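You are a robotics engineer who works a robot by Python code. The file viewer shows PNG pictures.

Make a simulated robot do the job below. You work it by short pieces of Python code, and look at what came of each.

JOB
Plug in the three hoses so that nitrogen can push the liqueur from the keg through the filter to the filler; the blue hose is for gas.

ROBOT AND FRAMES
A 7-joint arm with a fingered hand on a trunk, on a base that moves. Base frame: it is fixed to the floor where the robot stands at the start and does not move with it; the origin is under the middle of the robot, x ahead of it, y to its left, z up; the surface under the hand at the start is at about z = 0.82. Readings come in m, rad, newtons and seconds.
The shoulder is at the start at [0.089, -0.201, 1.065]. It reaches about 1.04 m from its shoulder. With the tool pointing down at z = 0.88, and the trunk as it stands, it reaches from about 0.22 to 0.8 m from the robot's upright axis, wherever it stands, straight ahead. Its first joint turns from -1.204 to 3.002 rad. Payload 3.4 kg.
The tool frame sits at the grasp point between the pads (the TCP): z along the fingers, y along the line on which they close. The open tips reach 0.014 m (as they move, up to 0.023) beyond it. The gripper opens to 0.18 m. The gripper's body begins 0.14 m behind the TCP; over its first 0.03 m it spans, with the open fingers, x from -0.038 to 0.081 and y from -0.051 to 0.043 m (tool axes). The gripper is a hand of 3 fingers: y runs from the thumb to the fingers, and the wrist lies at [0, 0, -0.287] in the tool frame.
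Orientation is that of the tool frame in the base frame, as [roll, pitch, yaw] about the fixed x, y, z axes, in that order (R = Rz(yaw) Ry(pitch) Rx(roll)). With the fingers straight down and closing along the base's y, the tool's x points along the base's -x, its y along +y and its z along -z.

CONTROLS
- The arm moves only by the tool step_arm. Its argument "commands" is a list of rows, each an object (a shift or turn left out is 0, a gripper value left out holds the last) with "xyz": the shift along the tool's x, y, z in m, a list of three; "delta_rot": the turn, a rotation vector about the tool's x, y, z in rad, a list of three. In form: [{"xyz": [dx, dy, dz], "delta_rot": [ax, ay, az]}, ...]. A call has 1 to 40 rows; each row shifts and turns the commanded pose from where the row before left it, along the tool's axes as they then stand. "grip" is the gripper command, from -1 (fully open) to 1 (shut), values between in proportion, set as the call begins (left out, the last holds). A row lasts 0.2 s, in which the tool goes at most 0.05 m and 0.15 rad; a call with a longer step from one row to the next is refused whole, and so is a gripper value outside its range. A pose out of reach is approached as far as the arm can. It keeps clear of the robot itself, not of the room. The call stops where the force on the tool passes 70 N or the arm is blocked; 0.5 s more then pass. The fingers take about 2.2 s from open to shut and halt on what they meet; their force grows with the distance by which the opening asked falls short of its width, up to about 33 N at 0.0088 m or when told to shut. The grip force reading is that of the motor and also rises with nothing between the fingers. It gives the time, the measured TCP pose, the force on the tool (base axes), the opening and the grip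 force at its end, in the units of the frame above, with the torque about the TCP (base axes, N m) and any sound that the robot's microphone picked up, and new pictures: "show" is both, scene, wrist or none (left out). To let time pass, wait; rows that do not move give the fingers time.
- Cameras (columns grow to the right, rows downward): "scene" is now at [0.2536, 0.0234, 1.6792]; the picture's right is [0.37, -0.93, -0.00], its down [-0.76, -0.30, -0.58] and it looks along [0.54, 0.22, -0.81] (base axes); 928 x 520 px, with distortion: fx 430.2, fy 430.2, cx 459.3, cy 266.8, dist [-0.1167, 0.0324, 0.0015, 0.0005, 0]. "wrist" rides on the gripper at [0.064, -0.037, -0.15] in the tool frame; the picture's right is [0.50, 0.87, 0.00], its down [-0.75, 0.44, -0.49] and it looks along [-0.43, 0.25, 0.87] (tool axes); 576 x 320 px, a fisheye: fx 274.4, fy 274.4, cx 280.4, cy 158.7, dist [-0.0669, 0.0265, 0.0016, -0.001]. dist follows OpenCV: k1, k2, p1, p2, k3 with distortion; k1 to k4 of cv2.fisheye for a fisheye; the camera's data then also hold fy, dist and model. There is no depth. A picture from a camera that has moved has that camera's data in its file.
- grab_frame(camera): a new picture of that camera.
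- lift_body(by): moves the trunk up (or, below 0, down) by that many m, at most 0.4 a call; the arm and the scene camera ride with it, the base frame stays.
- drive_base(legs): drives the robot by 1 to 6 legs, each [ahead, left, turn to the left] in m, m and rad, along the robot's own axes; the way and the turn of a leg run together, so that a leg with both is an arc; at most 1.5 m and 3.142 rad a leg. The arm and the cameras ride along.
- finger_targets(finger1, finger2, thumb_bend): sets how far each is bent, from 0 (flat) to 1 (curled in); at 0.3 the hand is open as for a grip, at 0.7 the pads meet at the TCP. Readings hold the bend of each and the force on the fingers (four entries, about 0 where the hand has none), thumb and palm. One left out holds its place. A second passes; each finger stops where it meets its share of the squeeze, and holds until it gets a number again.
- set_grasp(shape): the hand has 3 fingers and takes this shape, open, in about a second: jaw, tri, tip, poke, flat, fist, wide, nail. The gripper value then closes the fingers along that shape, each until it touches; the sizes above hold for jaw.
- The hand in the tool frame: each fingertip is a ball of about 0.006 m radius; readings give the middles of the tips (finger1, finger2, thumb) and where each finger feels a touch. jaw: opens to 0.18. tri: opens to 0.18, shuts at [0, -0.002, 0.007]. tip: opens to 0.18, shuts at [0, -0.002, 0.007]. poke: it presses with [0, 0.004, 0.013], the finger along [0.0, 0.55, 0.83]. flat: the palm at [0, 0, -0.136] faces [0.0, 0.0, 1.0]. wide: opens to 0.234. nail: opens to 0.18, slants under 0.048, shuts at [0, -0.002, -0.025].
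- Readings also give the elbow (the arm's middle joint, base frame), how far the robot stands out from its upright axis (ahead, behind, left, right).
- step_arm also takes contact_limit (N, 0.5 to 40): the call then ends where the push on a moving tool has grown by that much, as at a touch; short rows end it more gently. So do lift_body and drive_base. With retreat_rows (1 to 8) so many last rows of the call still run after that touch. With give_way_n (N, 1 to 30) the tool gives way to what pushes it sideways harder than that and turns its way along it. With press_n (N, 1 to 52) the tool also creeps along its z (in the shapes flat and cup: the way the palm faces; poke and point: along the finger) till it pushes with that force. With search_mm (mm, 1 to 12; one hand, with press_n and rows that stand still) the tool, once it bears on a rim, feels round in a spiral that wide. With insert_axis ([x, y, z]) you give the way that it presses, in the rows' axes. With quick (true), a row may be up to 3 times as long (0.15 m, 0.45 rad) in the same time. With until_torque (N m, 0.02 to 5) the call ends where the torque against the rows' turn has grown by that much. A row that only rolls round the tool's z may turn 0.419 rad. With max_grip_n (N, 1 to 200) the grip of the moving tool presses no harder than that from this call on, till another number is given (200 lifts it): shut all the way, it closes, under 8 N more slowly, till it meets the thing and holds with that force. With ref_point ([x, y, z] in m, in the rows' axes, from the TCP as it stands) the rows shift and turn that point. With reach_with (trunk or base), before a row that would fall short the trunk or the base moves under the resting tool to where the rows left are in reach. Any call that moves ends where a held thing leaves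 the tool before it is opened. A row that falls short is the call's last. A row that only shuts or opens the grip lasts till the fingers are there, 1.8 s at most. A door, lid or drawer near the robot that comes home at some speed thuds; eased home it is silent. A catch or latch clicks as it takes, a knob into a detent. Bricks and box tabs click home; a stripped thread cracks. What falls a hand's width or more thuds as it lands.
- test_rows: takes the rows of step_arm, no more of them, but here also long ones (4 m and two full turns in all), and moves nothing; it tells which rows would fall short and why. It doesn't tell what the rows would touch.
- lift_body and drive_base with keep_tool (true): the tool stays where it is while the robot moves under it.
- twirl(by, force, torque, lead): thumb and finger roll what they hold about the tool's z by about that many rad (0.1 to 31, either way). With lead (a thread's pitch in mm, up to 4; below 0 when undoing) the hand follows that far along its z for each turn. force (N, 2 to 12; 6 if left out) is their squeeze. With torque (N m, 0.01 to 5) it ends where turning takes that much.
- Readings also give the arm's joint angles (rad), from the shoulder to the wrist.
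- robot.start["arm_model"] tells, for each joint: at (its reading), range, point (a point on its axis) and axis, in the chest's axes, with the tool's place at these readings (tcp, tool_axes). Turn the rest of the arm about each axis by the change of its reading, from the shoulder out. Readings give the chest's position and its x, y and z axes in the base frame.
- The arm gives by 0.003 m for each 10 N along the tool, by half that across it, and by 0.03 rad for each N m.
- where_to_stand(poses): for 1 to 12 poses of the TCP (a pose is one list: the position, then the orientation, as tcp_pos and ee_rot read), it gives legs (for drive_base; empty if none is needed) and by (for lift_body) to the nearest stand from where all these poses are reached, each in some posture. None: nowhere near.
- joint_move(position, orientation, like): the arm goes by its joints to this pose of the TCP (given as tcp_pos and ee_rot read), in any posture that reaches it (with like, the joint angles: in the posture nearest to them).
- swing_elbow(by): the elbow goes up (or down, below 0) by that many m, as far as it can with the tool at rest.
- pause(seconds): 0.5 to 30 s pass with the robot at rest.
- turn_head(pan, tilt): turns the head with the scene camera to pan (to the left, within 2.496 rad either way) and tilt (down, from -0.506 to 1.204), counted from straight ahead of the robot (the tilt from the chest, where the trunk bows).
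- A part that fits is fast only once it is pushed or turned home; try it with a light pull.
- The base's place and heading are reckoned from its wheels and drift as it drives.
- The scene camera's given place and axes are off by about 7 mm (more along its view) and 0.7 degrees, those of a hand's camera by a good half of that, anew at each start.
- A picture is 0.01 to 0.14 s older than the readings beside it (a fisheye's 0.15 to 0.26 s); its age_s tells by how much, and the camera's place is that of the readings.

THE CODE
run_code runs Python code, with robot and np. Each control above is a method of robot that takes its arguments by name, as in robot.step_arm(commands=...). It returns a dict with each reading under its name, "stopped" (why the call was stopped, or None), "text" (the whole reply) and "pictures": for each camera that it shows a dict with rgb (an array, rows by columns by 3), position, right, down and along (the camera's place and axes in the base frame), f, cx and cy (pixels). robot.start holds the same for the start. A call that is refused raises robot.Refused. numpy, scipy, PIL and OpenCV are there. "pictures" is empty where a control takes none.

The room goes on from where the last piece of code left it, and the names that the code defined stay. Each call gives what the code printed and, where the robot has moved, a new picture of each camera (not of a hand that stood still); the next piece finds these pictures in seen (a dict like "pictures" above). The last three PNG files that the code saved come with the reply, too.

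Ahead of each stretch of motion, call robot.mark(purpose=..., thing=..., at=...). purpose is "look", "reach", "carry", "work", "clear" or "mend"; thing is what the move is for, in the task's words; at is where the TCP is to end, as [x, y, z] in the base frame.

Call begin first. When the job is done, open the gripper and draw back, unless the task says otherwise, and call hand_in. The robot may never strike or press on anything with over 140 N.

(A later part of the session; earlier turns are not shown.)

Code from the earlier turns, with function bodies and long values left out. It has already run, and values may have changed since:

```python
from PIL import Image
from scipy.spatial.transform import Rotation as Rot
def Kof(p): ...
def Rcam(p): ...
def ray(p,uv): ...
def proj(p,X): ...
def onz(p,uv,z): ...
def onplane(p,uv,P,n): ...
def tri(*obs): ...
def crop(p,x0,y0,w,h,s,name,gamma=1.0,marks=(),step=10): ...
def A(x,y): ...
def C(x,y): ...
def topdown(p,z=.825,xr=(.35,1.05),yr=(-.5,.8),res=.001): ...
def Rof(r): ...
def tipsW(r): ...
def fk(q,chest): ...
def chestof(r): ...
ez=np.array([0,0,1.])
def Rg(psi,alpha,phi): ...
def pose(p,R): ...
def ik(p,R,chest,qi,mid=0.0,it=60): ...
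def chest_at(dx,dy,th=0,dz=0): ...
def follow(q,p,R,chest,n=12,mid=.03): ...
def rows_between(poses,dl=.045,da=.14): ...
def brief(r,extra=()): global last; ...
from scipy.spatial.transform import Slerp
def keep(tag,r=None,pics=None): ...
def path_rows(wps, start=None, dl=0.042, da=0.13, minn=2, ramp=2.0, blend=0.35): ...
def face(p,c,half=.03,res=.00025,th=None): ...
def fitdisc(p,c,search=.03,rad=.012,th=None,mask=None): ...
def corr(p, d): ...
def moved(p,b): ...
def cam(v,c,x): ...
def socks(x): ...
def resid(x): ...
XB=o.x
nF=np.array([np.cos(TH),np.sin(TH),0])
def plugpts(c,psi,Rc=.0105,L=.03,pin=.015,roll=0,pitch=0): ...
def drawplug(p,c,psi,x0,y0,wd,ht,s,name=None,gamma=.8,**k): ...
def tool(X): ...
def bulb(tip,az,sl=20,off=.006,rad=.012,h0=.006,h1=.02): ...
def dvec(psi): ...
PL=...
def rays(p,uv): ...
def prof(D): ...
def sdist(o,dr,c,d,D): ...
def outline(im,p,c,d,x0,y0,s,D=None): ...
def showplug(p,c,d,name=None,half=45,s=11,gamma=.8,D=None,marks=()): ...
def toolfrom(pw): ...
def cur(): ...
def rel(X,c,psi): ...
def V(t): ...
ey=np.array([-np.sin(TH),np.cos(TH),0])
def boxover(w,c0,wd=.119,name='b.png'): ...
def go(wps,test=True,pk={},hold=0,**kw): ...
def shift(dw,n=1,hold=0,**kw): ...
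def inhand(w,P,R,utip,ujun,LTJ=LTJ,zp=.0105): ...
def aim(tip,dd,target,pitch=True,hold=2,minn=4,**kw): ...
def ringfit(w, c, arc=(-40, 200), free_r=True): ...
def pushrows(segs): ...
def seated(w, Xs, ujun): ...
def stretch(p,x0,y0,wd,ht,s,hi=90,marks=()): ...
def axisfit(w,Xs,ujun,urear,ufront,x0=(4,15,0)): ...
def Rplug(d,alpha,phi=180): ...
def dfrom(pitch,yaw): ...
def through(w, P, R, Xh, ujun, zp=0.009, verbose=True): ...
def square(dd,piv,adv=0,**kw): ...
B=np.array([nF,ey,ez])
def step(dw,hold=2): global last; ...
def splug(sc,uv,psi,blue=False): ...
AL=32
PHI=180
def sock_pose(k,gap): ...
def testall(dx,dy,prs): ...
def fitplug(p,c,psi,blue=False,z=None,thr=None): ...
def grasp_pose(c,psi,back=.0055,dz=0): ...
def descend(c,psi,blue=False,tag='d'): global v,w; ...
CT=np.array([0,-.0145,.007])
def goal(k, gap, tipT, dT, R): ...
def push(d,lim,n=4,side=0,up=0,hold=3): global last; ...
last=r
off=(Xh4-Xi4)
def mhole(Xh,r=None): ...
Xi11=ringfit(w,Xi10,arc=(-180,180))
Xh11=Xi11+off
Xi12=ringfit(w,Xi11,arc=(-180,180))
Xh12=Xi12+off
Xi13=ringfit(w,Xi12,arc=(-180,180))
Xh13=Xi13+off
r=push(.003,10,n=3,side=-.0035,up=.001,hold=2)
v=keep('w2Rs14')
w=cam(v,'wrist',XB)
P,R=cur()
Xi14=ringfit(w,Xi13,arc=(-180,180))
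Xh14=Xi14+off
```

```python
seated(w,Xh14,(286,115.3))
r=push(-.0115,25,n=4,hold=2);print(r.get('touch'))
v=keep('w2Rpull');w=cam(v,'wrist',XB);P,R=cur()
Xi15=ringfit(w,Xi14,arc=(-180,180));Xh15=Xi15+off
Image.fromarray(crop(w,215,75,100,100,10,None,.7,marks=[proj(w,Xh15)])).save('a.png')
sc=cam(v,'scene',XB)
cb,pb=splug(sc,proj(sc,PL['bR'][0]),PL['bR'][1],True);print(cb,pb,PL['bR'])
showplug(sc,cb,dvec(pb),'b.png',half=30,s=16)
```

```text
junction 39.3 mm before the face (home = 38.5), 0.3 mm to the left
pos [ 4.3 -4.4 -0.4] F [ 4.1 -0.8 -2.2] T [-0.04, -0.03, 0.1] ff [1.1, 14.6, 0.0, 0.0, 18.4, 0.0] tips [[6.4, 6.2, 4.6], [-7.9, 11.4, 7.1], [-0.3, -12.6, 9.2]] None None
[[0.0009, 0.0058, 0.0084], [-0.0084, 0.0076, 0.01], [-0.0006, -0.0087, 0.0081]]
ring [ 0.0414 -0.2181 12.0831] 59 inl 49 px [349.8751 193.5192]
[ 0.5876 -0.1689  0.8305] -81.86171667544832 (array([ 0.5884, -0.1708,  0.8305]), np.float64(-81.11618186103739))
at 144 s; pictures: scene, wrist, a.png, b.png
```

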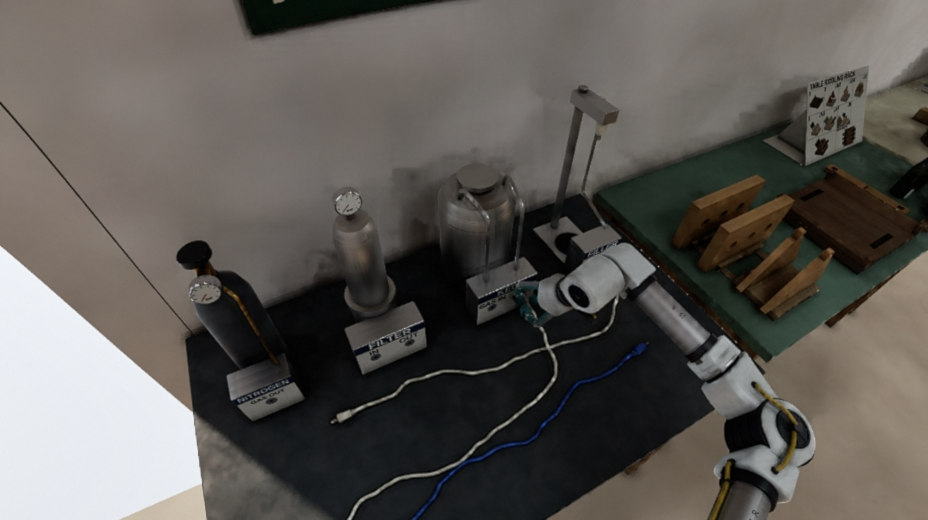

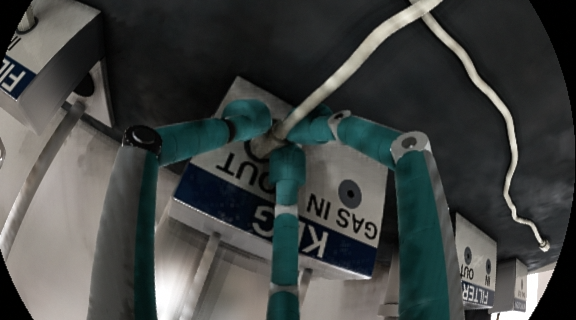

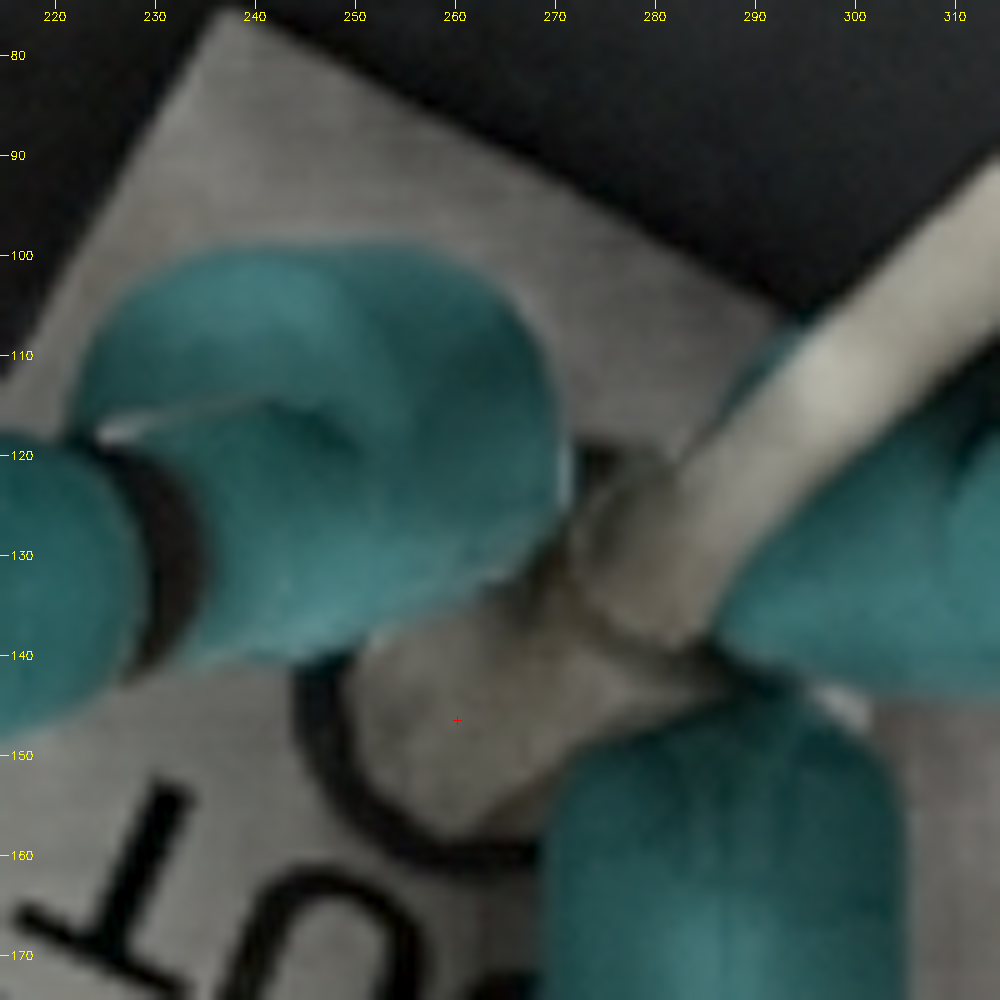

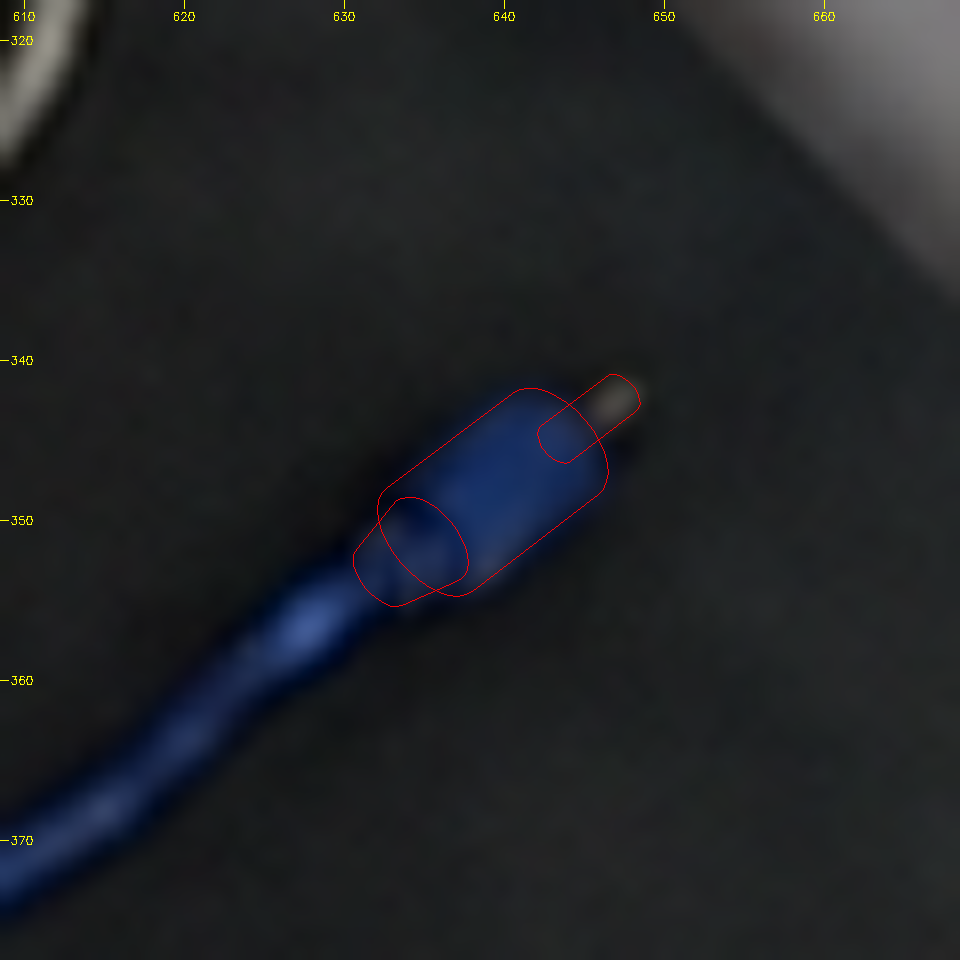

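```python
def release(nextwps,thing_next,pk=dict(da=.13),left=.008):
    P,R=cur()
    robot.mark(purpose="clear",thing="hose plug",at=[float(x) for x in P-nF*.02+ey*left+ez*.04])
    r=robot.finger_targets(thumb_bend=.565);brief(r)
    P,R=cur()
    r=go([(P-nF*.003+ey*left+ez*.002,R),(P-nF*.018+ey*left+ez*.04,R)],pk=dict(dl=.012,ramp=1))
    if not r or r['stopped']: return r
    robot.mark(purpose="reach",thing=thing_next,at=[float(x) for x in nextwps[-1][0]])
    return go(nextwps,pk=pk,hold=2)
cb=cb+[-.002,0,0]
pg,Rgp=grasp_pose(cb,pb,back=.008)
Rm=Slerp([0,1],Rot.from_matrix([R,Rgp]))(.7).as_matrix()
print(robot.test_rows(commands=path_rows([(P-nF*.018+ez*.04,R),(np.array([.635,-.115,.915]),Rm),(pg+[0,0,.028],Rgp),(pg,Rgp)]))['text'][:300])
```

```text
every row is in reach
fingertips at the last pose, as now bent (base frame): [[0.599, -0.152, 0.832], [0.606, -0.164, 0.837], [0.582, -0.161, 0.832]]
at 144 s; pictures: scene, wrist
```

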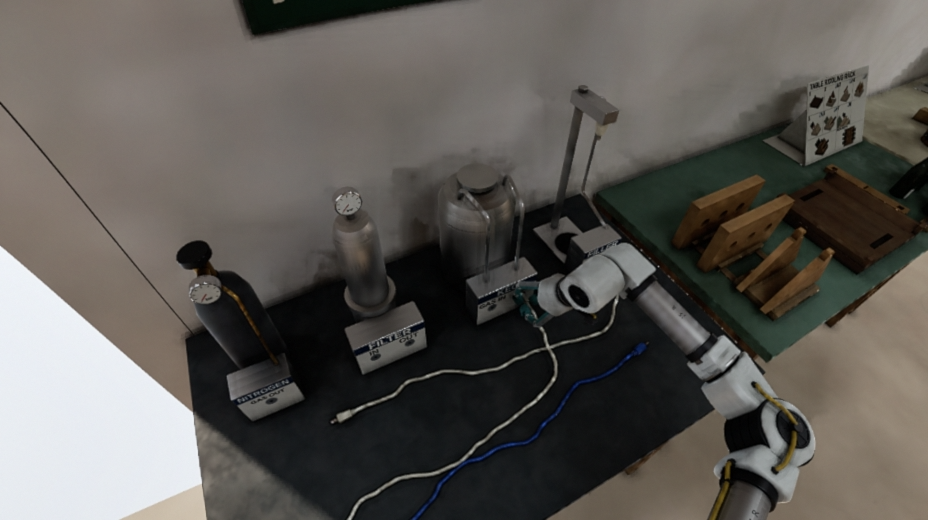

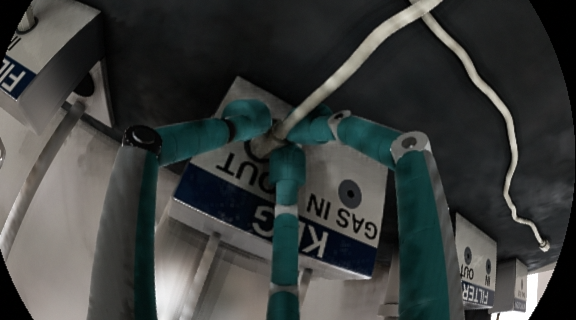

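```python
r=release([(np.array([.635,-.115,.915]),Rm),(pg+[0,0,.026],Rgp)],"blue hose plug",left=.012)
v=keep('bRh');w=cam(v,'wrist',XB);P,R=cur();T=P+np.array(last['fingertips'])@R.T
c2,ps2,_=fitplug(w,cb,pb,True,z=.830);print(c2,ps2,cb,pb);print(rel(T,c2,ps2))
showplug(w,c2,dvec(ps2),'a.png',half=55,s=10,marks=list(proj(w,T)))
```

```text
{'stopped': None, 't': 145.3, 'tcp_pos': [0.7863, 0.0241, 0.8816], 'ee_rot': [-3.137, 0.571, -3.111], 'force': [0.2, 2.6, 1.2], 'torque': [0.04, -0.02, 0.07], 'finger_gap': 0.0315, 'gripper_force': 1.2, 'bend': [0.7, 0.7, 0.54], 'finger forces': [0.3, 2.4, 0.0, 0.0, 0.0, 0.0], 'fingertips': [[0.006, 0.0041, 0.007], [-0.0075, 0.0052, 0.0052], [0.0003, -0.0421, 0.0081]], 'joint angles': [1.611, 1.285, -1.173, 1.538, -1.759, 1.23, 1.785]}
  + mean force [1.73, 4.09, -0.5]
  + touch [[0.0011, 0.0021, 0.0102], [-0.0067, 0.0011, 0.0109], None]
{'stopped': 'stopped in row 2: the held thing left the tool; the commanded pose is now the measured one', 't': 146.1, 'tcp_pos': [0.7858, 0.0265, 0.881], 'ee_rot': [-3.142, 0.577, -3.111], 'force': [-0.8, 3.6, 1.1], 'torque': [0.02, -0.04, 0.02], 'finger_gap': 0.031, 'gripper_force': 2.3, 'bend': [0.69, 0.7, 0.54], 'finger forces': [0.0, 4.5, 0.0, 0.1, 0.0, 0.0], 'fingertips': [[0.0072, 0.0034, 0.0074], [-0.0034, 0.0026, 0.0082], [0.0003, -0.0421, 0.0081]], 'joint angles': [1.611, 1.285, -1.169, 1.541, -1.756, 1.23, 1.787]}
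  + touch [None, [-0.0038, -0.0012, 0.013], None]
  + joints allow a turn about the tool's z of [1.222, -4.712]
  + stopped in row 2 the held thing left the tool; the commanded pose is now the measured one
rows 6 err mm [ 16.1549 -10.0057 -38.8453] deg [ 0.2262 -0.2137 -0.0018]
Traceback (most recent call last):
  File "code100", line 4, in <module>
    c2,ps2,_=fitplug(w,cb,pb,True,z=.830);print(c2,ps2,cb,pb);print(rel(T,c2,ps2))
             ~~~~~~~^^^^^^^^^^^^^^^^^^^^^
  File "code66", line 9, in fitplug
    U=U.ravel();V_=V_.ravel();dr=rays(p,np.c_[U,V_]);cc=np.array([x[0]/1e3,x[1]/1e3,z]);d=dvec(x[2])
                                 ~~~~^^^^^^^^^^^^^^^
  File "code24", line 6, in rays
    d=np.c_[n.reshape(-1,2),np.ones(len(n))]@Rcam(p).T;return d/np.linalg.norm(d,axis=1)[:,None]
            ^^^^^^^^^
AttributeError: 'NoneType' object has no attribute 'reshape'
at 146 s; pictures: scene, wrist
```

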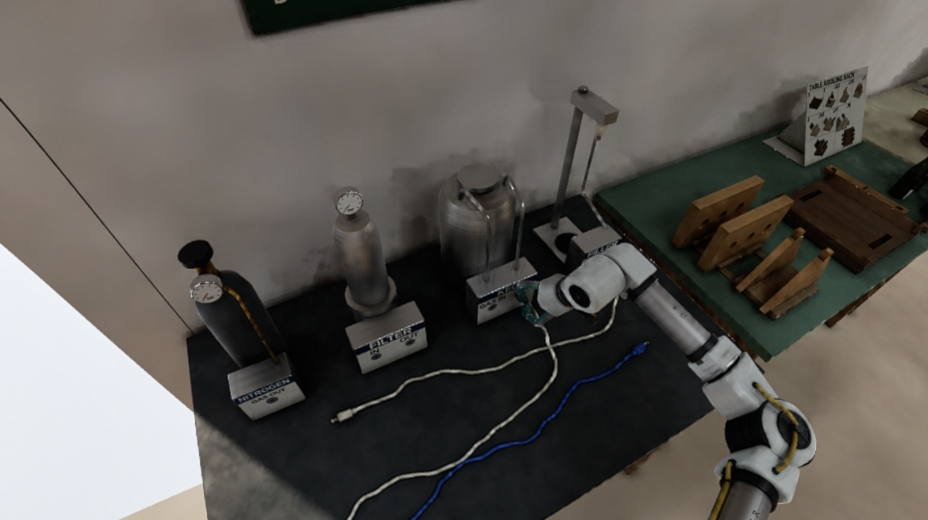

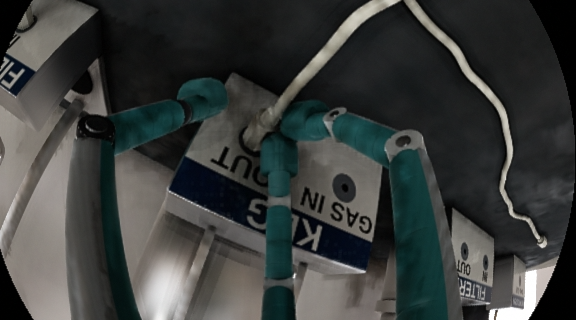

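```python
P,R=cur()
r=go([(P-nF*.002+ey*.008+ez*.002,R),(P-nF*.018+ey*.008+ez*.04,R)],pk=dict(dl=.012,ramp=1))
if r and not r['stopped']:
    robot.mark(purpose="reach",thing="blue hose plug",at=[float(x) for x in pg])
    r=go([(np.array([.635,-.115,.915]),Rm),(pg+[0,0,.026],Rgp)],hold=2)
    v=keep('bRh');w=cam(v,'wrist',XB);P,R=cur();T=P+np.array(last['fingertips'])@R.T
    c2,ps2,_=fitplug(w,cb,pb,True,z=.830);print(c2,ps2,cb,pb);print(rel(T,c2,ps2))
    showplug(w,c2,dvec(ps2),'a.png',half=55,s=10,marks=list(proj(w,T)))
```

```text
{'stopped': None, 't': 148.0, 'tcp_pos': [0.7676, 0.0312, 0.9213], 'ee_rot': [-3.139, 0.574, -3.109], 'force': [-0.9, 0.4, 0.1], 'torque': [0.0, 0.05, 0.01], 'finger_gap': 0.0277, 'gripper_force': 0.1, 'bend': [0.7, 0.7, 0.56], 'finger forces': [0.0, 0.0, 0.0, 0.0, 0.0, 0.0], 'fingertips': [[0.0064, 0.0034, 0.0081], [-0.006, 0.0025, 0.0073], [-0.0001, -0.0382, 0.008]], 'joint angles': [1.663, 1.3, -1.131, 1.592, -1.749, 1.326, 1.815]}
  + joints allow a turn about the tool's z of [1.222, -4.712]
rows 6 err mm [-1.6438  0.2935 -0.4331] deg [-0.046   0.0816  0.1457]
{'stopped': None, 't': 151.8, 'tcp_pos': [0.599, -0.1539, 0.8633], 'ee_rot': [3.14, 0.557, 1.712], 'force': [-1.0, -0.5, -0.3], 'torque': [-0.01, 0.03, -0.02], 'finger_gap': 0.0277, 'gripper_force': 0.0, 'bend': [0.7, 0.7, 0.56], 'finger forces': [0.1, 0.1, 0.0, 0.0, 0.1, 0.1], 'fingertips': [[0.0064, 0.0034, 0.0081], [-0.006, 0.0025, 0.0073], [-0.0001, -0.0382, 0.008]], 'joint angles': [0.935, 1.351, -0.368, 1.719, -2.299, 1.936, 3.019]}
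  + mean force [0.07, -0.36, 0.27]
  + joints allow a turn about the tool's z of [0.0, -6.109]
rows 14 err mm [0.6724 1.3851 0.8637] deg [ 0.0963 -0.0645  0.0004]
[ 0.5856 -0.1723  0.83  ] -83.19076659133785 [ 0.5856 -0.1689  0.8305] -81.86171667544832
[[-16.5284  17.5325  22.1326]
 [ -6.417   16.836   29.3772]
 [-10.1356 -23.9456  25.5268]]
at 152 s; pictures: scene, wrist, a.png
```

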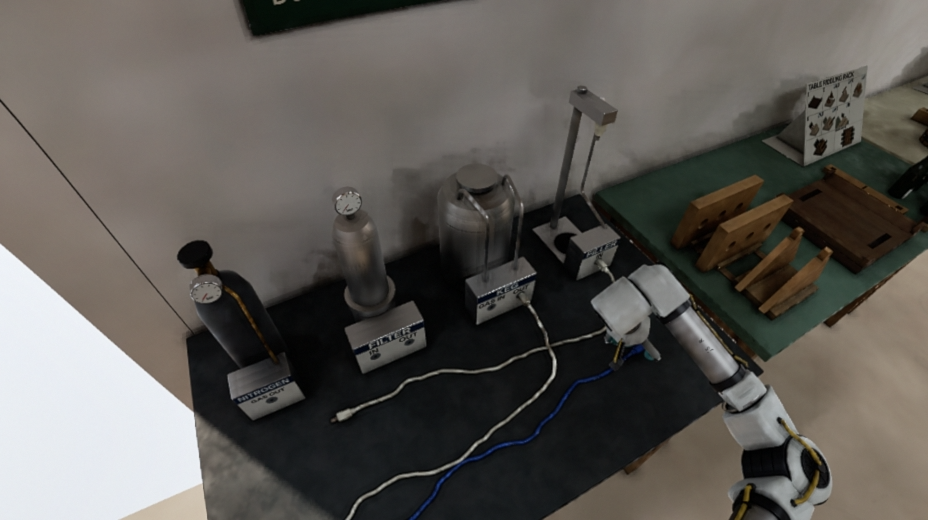

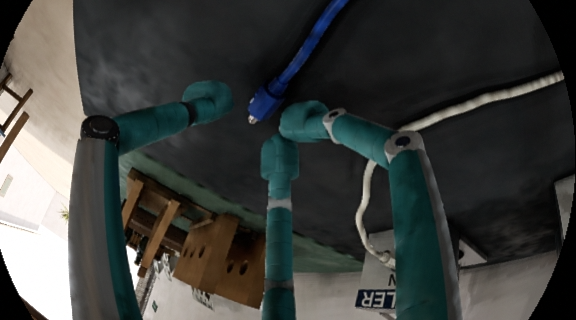

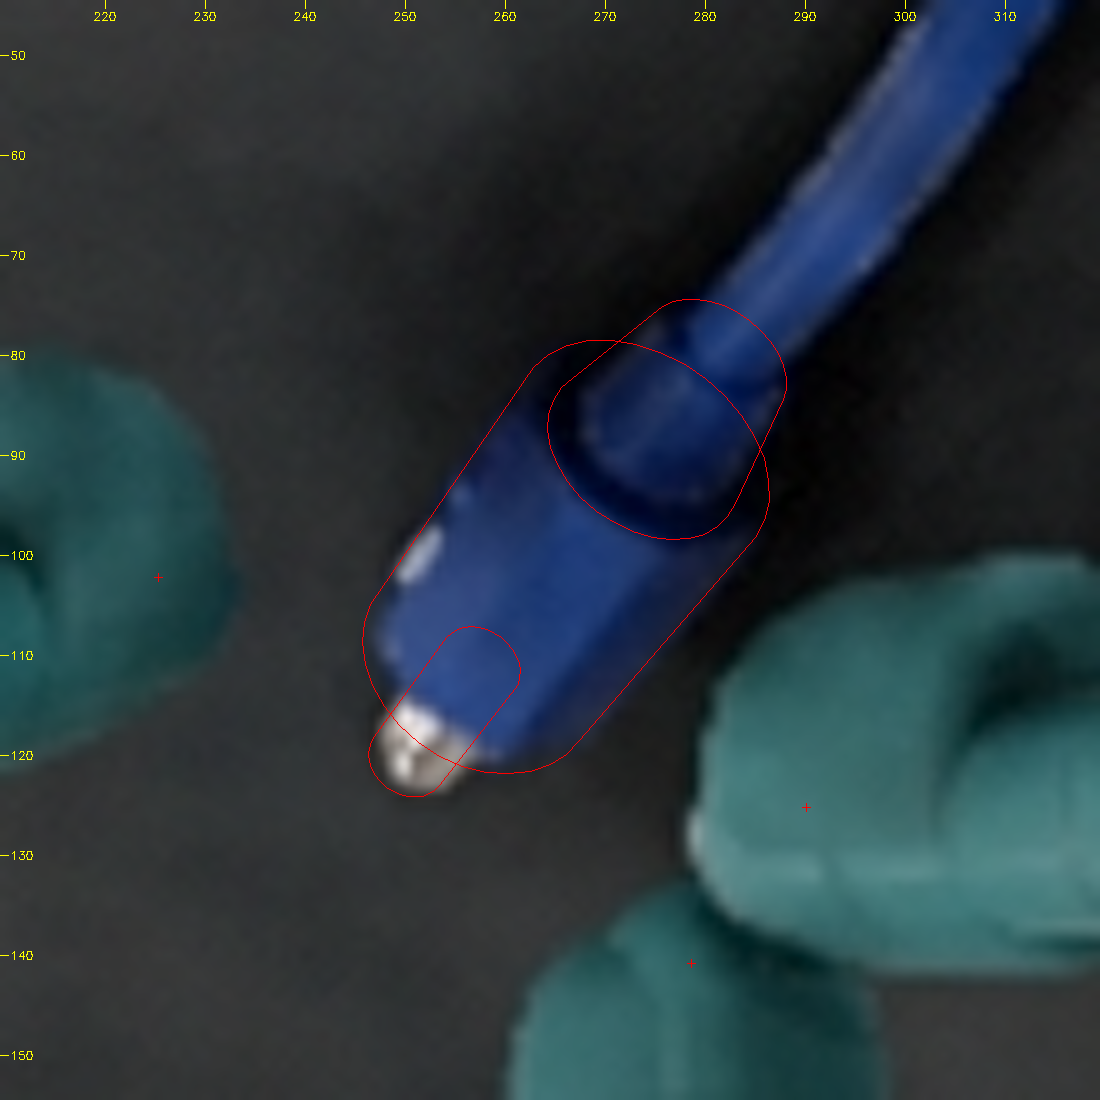

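```python
def descend2(c,psi,psiH,blue=False,tag='d',back=.008):
    global v,w
    Rh=Rg(psiH,AL,PHI);pg=np.array(c)-back*dvec(psi)-Rh@CT
    P,R=cur()
    r=go([(pg+[0,0,.011],Rh)],pk=dict(dl=.008,ramp=1)) if P[2]-pg[2]>.02 else True
    r=go([(pg+[0,0,.006],Rh),(pg+[0,0,-.008],Rh)],contact_limit=2.5,pk=dict(dl=.0035,ramp=0))
    if not r: return
    r=robot.pause(seconds=.5);brief(r)
    v=keep(tag);w=cam(v,'wrist',XB);P,R=cur();T=P+np.array(last['fingertips'])@R.T
    zt=(P+R@np.array([.0065,.0005,.0145]))[2];print('nail z',zt)
    c2,ps2,_=fitplug(w,c,psi,blue,z=zt+.0102);print(c2,ps2);rr=rel(T,c2,ps2);print(rr)
    showplug(w,c2,dvec(ps2),'a.png',half=55,s=10,marks=list(proj(w,T)));return c2,ps2,rr
def descend2(c,psi,psiH,blue=False,tag='d',back=.008):
    global v,w
    Rh=Rg(psiH,AL,PHI);pg=np.array(c)-back*dvec(psi)-Rh@CT
    r=go([(pg+[0,0,.012],Rh),(pg+[0,0,-.008],Rh)],contact_limit=2.5,pk=dict(dl=.004,ramp=0))
    if not r: return
    r=robot.pause(seconds=.5);brief(r)
    v=keep(tag);w=cam(v,'wrist',XB);P,R=cur();T=P+np.array(last['fingertips'])@R.T
    zt=(P+R@np.array([.0065,.0005,.0145]))[2];print('nail z',zt)
    c2,ps2,_=fitplug(w,c,psi,blue,z=zt+.0102);print(c2,ps2);rr=rel(T,c2,ps2);print(rr)
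    showplug(w,c2,dvec(ps2),'a.png',half=55,s=10,marks=list(proj(w,T)));return c2,ps2,rr
cb2=c2+[0,.0008,0]
out=descend2(cb2,-82.7,-81.8,True,'bRd',back=.0078)
```

```text
{'stopped': "stopped in row 9: the force on the tool changed by as much as was asked; the commanded pose now lies on the row's line, as far along as the tool got", 't': 154.1, 'tcp_pos': [0.6, -0.1563, 0.8368], 'ee_rot': [3.14, 0.557, 1.712], 'force': [-0.7, 0.3, 2.0], 'torque': [-0.05, 0.01, -0.04], 'finger_gap': 0.0264, 'gripper_force': 1.0, 'bend': [0.7, 0.7, 0.56], 'finger forces': [2.1, 0.0, 0.0, 0.0, 0.0, 0.0], 'fingertips': [[0.0053, 0.003, 0.0073], [-0.0053, 0.0035, 0.0078], [0.0, -0.0385, 0.0083]], 'joint angles': [0.815, 1.33, -0.276, 1.723, -2.33, 1.906, 3.025]}
  + touch [[0.0058, 0.0005, 0.0142], None, None]
  + joints allow a turn about the tool's z of [0.0, -6.109]
  + stopped in row 9 the force on the tool changed by as much as was asked; the commanded pose now lies on the row's line, as far along as the tool got
rows 9 err mm [1.5596 1.7352 8.8637] deg [ 0.0964 -0.0644 -0.0613]
{'stopped': None, 't': 154.6, 'tcp_pos': [0.5999, -0.1566, 0.8367], 'ee_rot': [3.138, 0.561, 1.71], 'force': [-0.6, -1.1, 0.7], 'torque': [-0.05, 0.01, 0.0], 'finger_gap': 0.0264, 'gripper_force': 0.5, 'bend': [0.7, 0.7, 0.56], 'finger forces': [1.9, 0.0, 0.1, 0.1, 0.1, 0.0], 'fingertips': [[0.0061, 0.0029, 0.0071], [-0.0053, 0.0035, 0.0078], [0.0, -0.0385, 0.0083]], 'joint angles': [0.815, 1.332, -0.278, 1.723, -2.33, 1.906, 3.025]}
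  + mean force [-0.17, -0.82, 2.13]
  + touch [[0.0062, 0.0005, 0.0147], None, None]
nail z 0.8197094989752572
[ 0.5869 -0.1717  0.8299] -83.44587029553375
[[-13.5364  17.6344  -3.7088]
 [ -3.5227  18.4859   1.7511]
 [ -6.6222 -23.6019  -1.6177]]
at 155 s; pictures: scene, wrist, a.png
```

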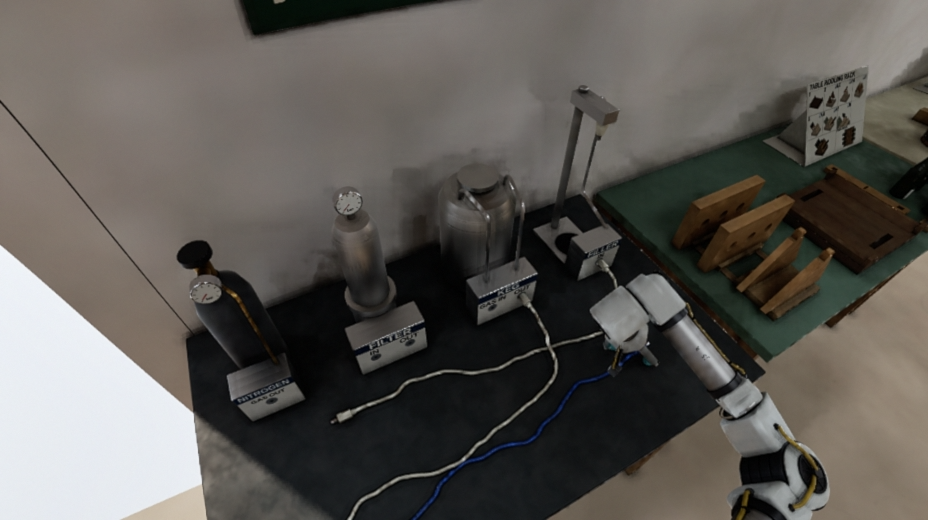

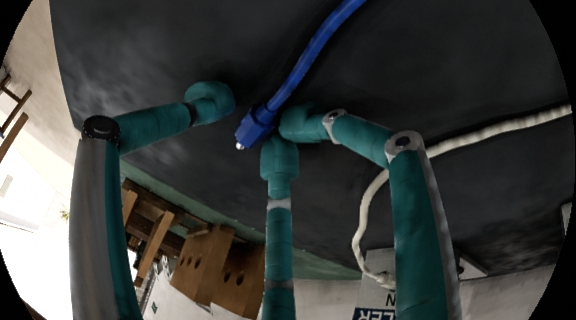

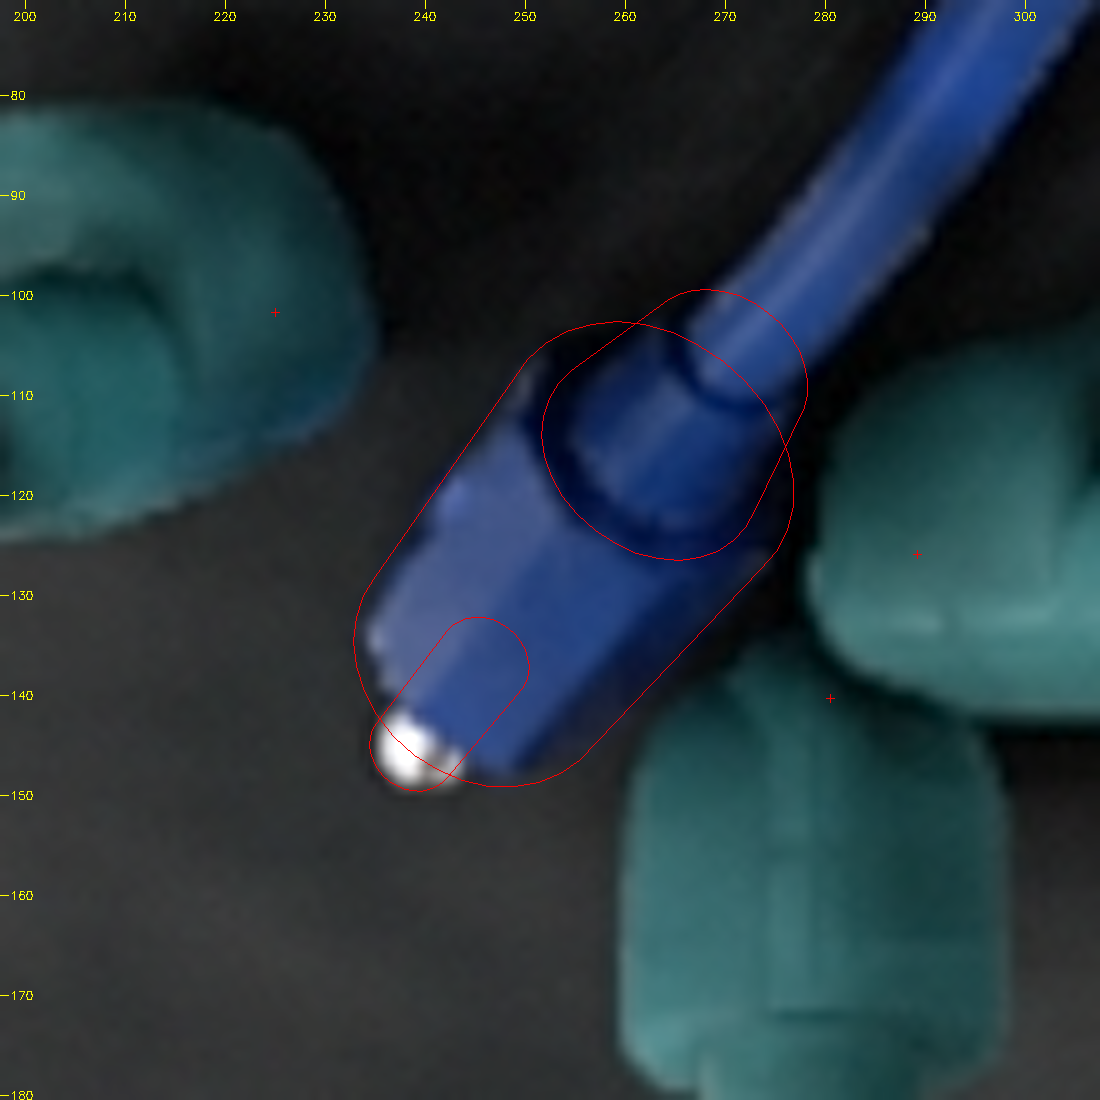

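```python
cB,psB,_=out;d=dvec(psB);lft=np.cross(ez,d)
r=shift(-d*.0028-lft*.0012-ez*.0003,n=2)
r=robot.finger_targets(thumb_bend=.675);brief(r)
v=keep('bRg');w=cam(v,'wrist',XB);P,R=cur();T=P+np.array(last['fingertips'])@R.T
c2,ps2,_=fitplug(w,cB+lft*.008,psB,True);print(c2,ps2);print(rel(T,c2,ps2))
showplug(w,c2,dvec(ps2),'a.png',half=55,s=10,marks=list(proj(w,T)))
```

```text
{'stopped': None, 't': 155.6, 'tcp_pos': [0.5977, -0.152, 0.836], 'ee_rot': [3.138, 0.561, 1.71], 'force': [1.3, -0.4, 2.8], 'torque': [-0.02, -0.06, -0.04], 'finger_gap': 0.026, 'gripper_force': 1.6, 'bend': [0.7, 0.7, 0.56], 'finger forces': [3.1, 0.1, 0.0, 0.1, 0.1, 0.0], 'fingertips': [[0.0051, 0.0031, 0.0071], [-0.0053, 0.0035, 0.0078], [0.0, -0.0385, 0.0083]], 'joint angles': [0.791, 1.325, -0.246, 1.737, -2.335, 1.916, 3.026]}
  + touch [[0.0054, 0.0005, 0.014], None, None]
  + joints allow a turn about the tool's z of [0.0, -6.109]
{'stopped': None, 't': 157.0, 'tcp_pos': [0.598, -0.1525, 0.8393], 'ee_rot': [3.137, 0.561, 1.709], 'force': [0.9, 2.4, 7.2], 'torque': [0.0, -0.08, 0.03], 'finger_gap': 0.0069, 'gripper_force': 21.0, 'bend': [0.69, 0.67, 0.67], 'finger forces': [13.3, 10.4, 0.0, 0.0, 17.7, 0.0], 'fingertips': [[0.0057, 0.0066, 0.0086], [-0.0103, 0.0066, 0.0089], [-0.0001, -0.0143, 0.0079]], 'joint angles': [0.791, 1.326, -0.244, 1.737, -2.334, 1.916, 3.026]}
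  + mean force [-0.14, 0.09, 3.66]
  + touch [[0.0061, 0.0034, 0.0122], [-0.0076, 0.0029, 0.0115], [0.0007, -0.0119, 0.0094]]
[ 0.595  -0.1756  0.8299] -93.69903647794148
[[-23.9974   6.4285  -2.908 ]
 [-10.5637   9.1967   5.336 ]
 [-15.2636 -13.1156   0.6539]]
at 157 s; pictures: scene, wrist, a.png
```

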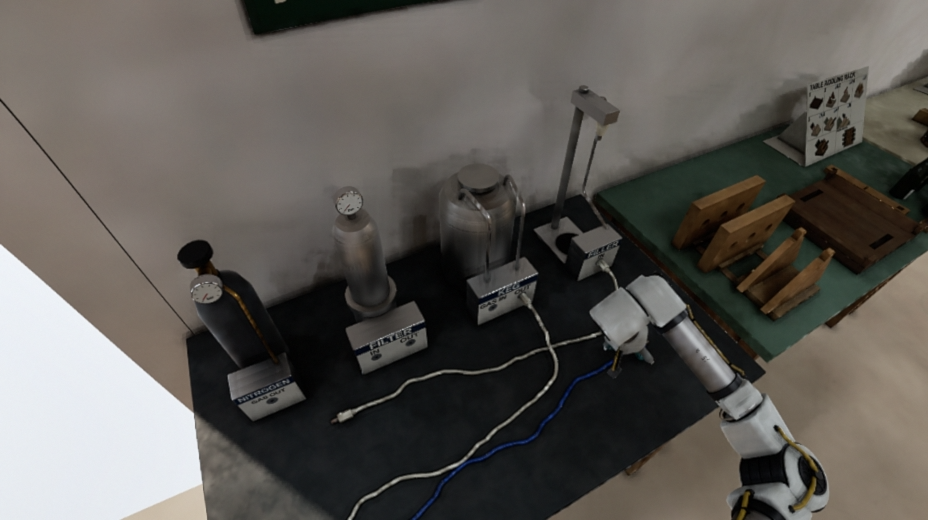

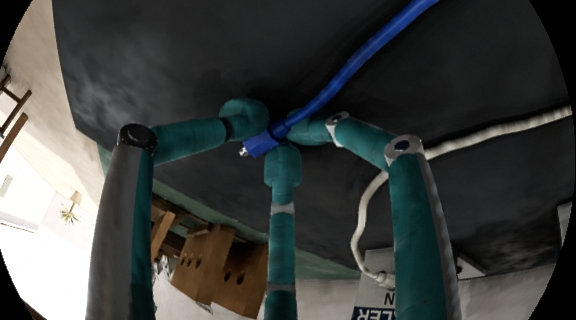

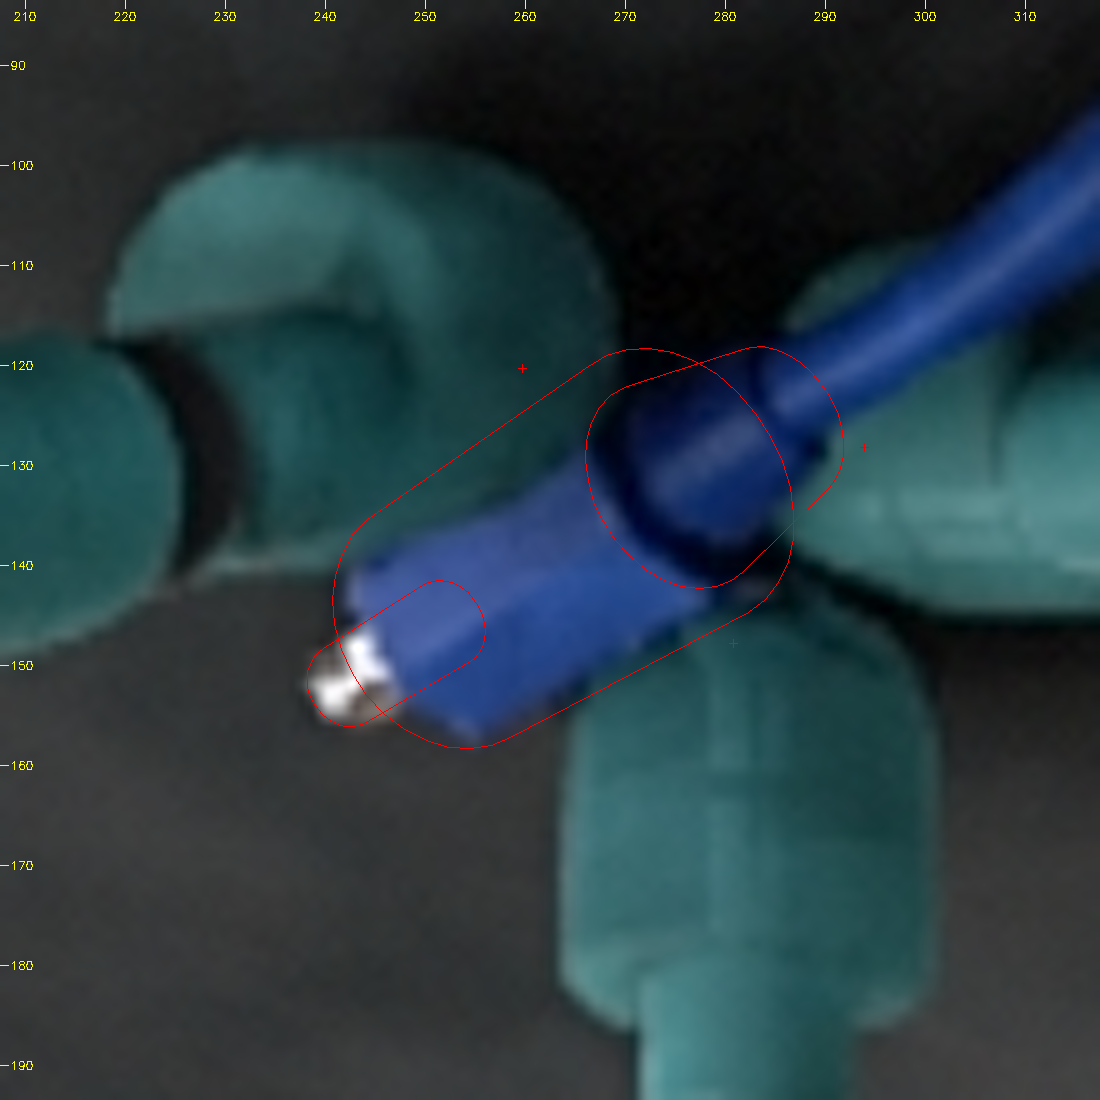

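```python
tipT=(c2+dvec(ps2)*.029-P)@R; dT=dvec(ps2)@R; print(tipT,dT)
pgoal,Rgoal=goal('Kin',.017,tipT,dT,R);print(pgoal)
robot.mark(purpose="carry",thing="blue hose plug to KEG GAS IN",at=[float(x) for x in pgoal])
r=go([(P+[0,0,.022],R)],pk=dict(dl=.007,ramp=1.5),hold=1)
v=keep('bRl');w=cam(v,'wrist',XB);P,R=cur()
Image.fromarray(crop(w,215,85,100,100,10,None,.7)).save('a.png')
```

```text
[-0.0387 -0.0105  0.0329] [-0.8299 -0.205   0.5189]
[0.7494 0.0997 0.8802]
{'stopped': None, 't': 158.8, 'tcp_pos': [0.5984, -0.1551, 0.857], 'ee_rot': [3.139, 0.559, 1.709], 'force': [0.6, -0.7, -0.5], 'torque': [-0.01, 0.01, 0.02], 'finger_gap': 0.0085, 'gripper_force': 5.5, 'bend': [0.69, 0.69, 0.66], 'finger forces': [3.4, 3.0, 0.0, 0.1, 5.2, 0.0], 'fingertips': [[0.0078, 0.0053, 0.009], [-0.0067, 0.0052, 0.0078], [-0.0004, -0.0176, 0.0078]], 'joint angles': [0.85, 1.316, -0.244, 1.73, -2.344, 1.967, 2.99]}
  + touch [[0.0059, 0.0019, 0.011], [-0.0067, 0.0012, 0.011], [-0.0002, -0.0129, 0.0107]]
  + joints allow a turn about the tool's z of [0.0, -6.109]
rows 5 err mm [ 1.9887 -1.8773 -2.2802] deg [ 0.0284  0.1864 -0.131 ]
at 159 s; pictures: scene, wrist, a.png
```

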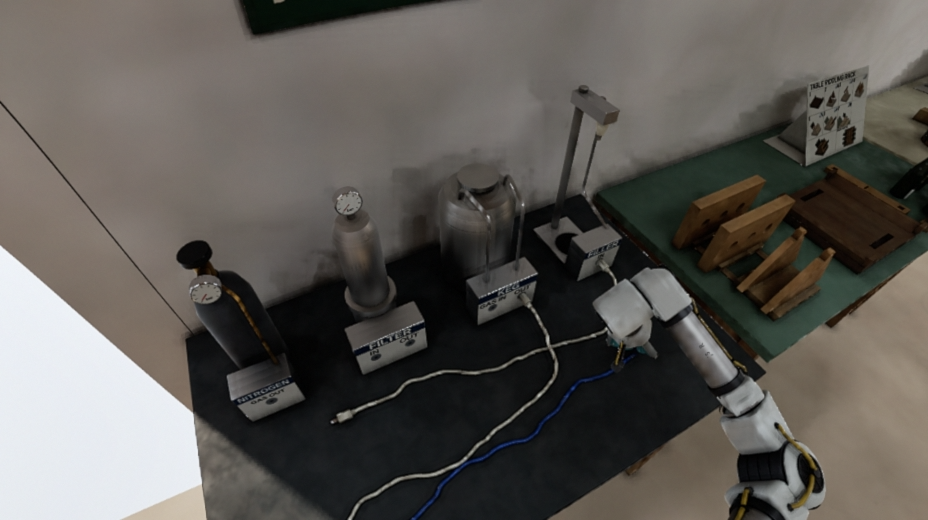

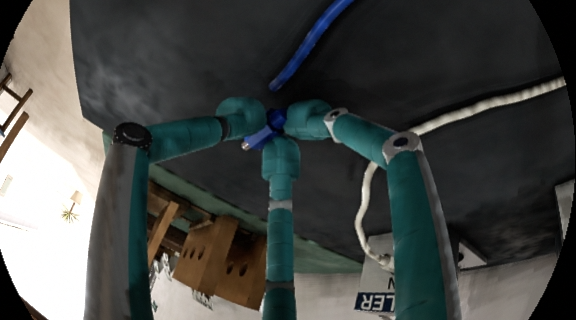

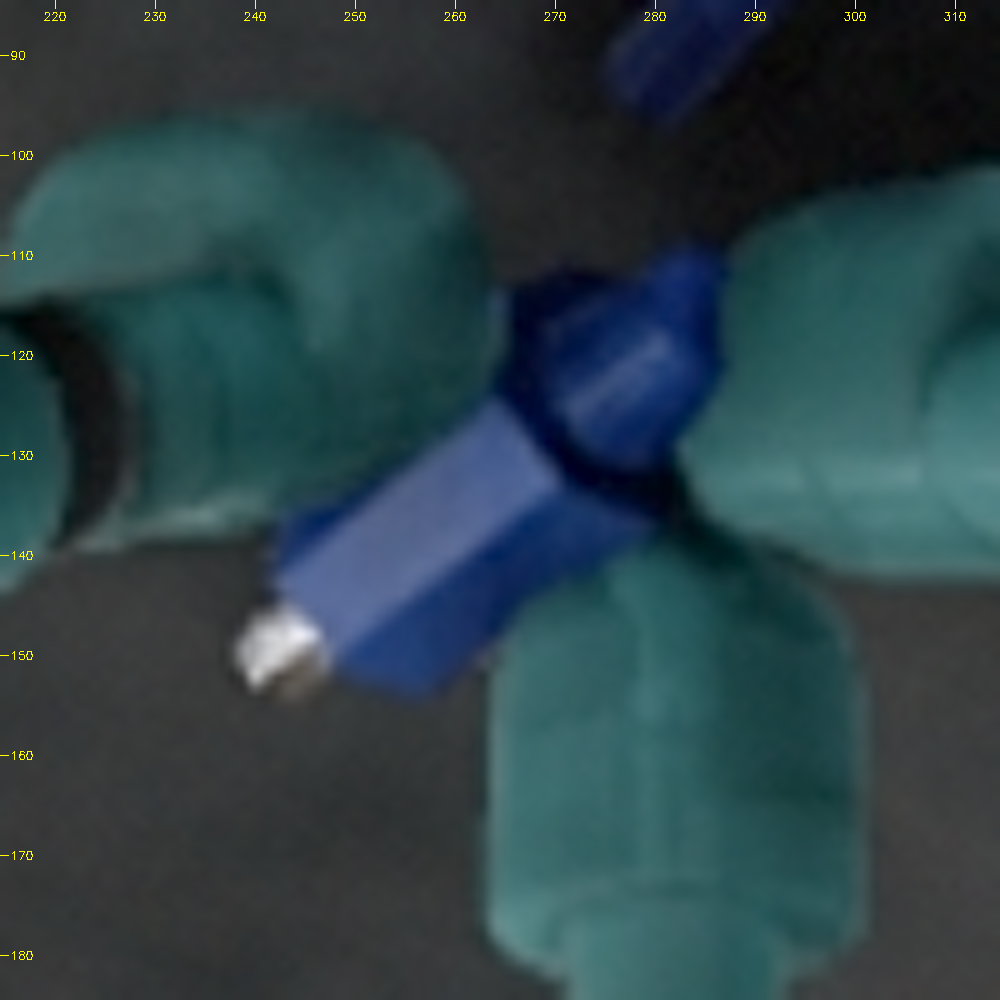

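```python
print(last['text'])
v=keep('bRl2');w=cam(v,'wrist',XB);sc=cam(v,'scene',XB)
Image.fromarray(crop(w,225,40,120,120,9,None,.6)).save('a.png')
Image.fromarray(crop(sc,590,320,80,70,14,None,.6)).save('b.png')
print(w.get('age_s'))
print(onz(w,(279,92),.826))
```

```text
t: 158.8
tcp_pos: [0.5984, -0.1551, 0.857]
ee_rot: [3.139, 0.559, 1.709]
force: [0.6, -0.7, -0.5]
torque: [-0.01, 0.01, 0.02]
finger_gap: 0.0085
gripper_force: 5.5
shape: fingers
bend: [0.69, 0.69, 0.66]
finger forces: [3.4, 3.0, 0.0, 0.1, 5.2, 0.0]
fingertips: [[0.0078, 0.0053, 0.009], [-0.0067, 0.0052, 0.0078], [-0.0004, -0.0176, 0.0078]]
touch: [[0.0059, 0.0019, 0.011], [-0.0067, 0.0012, 0.011], [-0.0002, -0.0129, 0.0107]]
joint angles: [0.85, 1.316, -0.244, 1.73, -2.344, 1.967, 2.99]
elbow: [0.2444, -0.0976, 1.0052]
joints allow a turn about the tool's z of: [0.0, -6.109]
trunk travel left (down, up): [-0.18, 0.363]
robot x, y, heading: [0.073, 0.4701, 0.003]
stands out: [0.565, 0.276, 0.241, 0.651]
chest position: [0.1425, 0.4655, 1.072]
chest axes: [[0.9739, 0.0037, -0.227], [-0.0024, 1.0, 0.0062], [0.227, -0.0055, 0.9739]]
head pan, tilt: [-0.45, 0.85]
0.22
[ 0.5863 -0.1561  0.826 ]
at 159 s; pictures: a.png, b.png
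```

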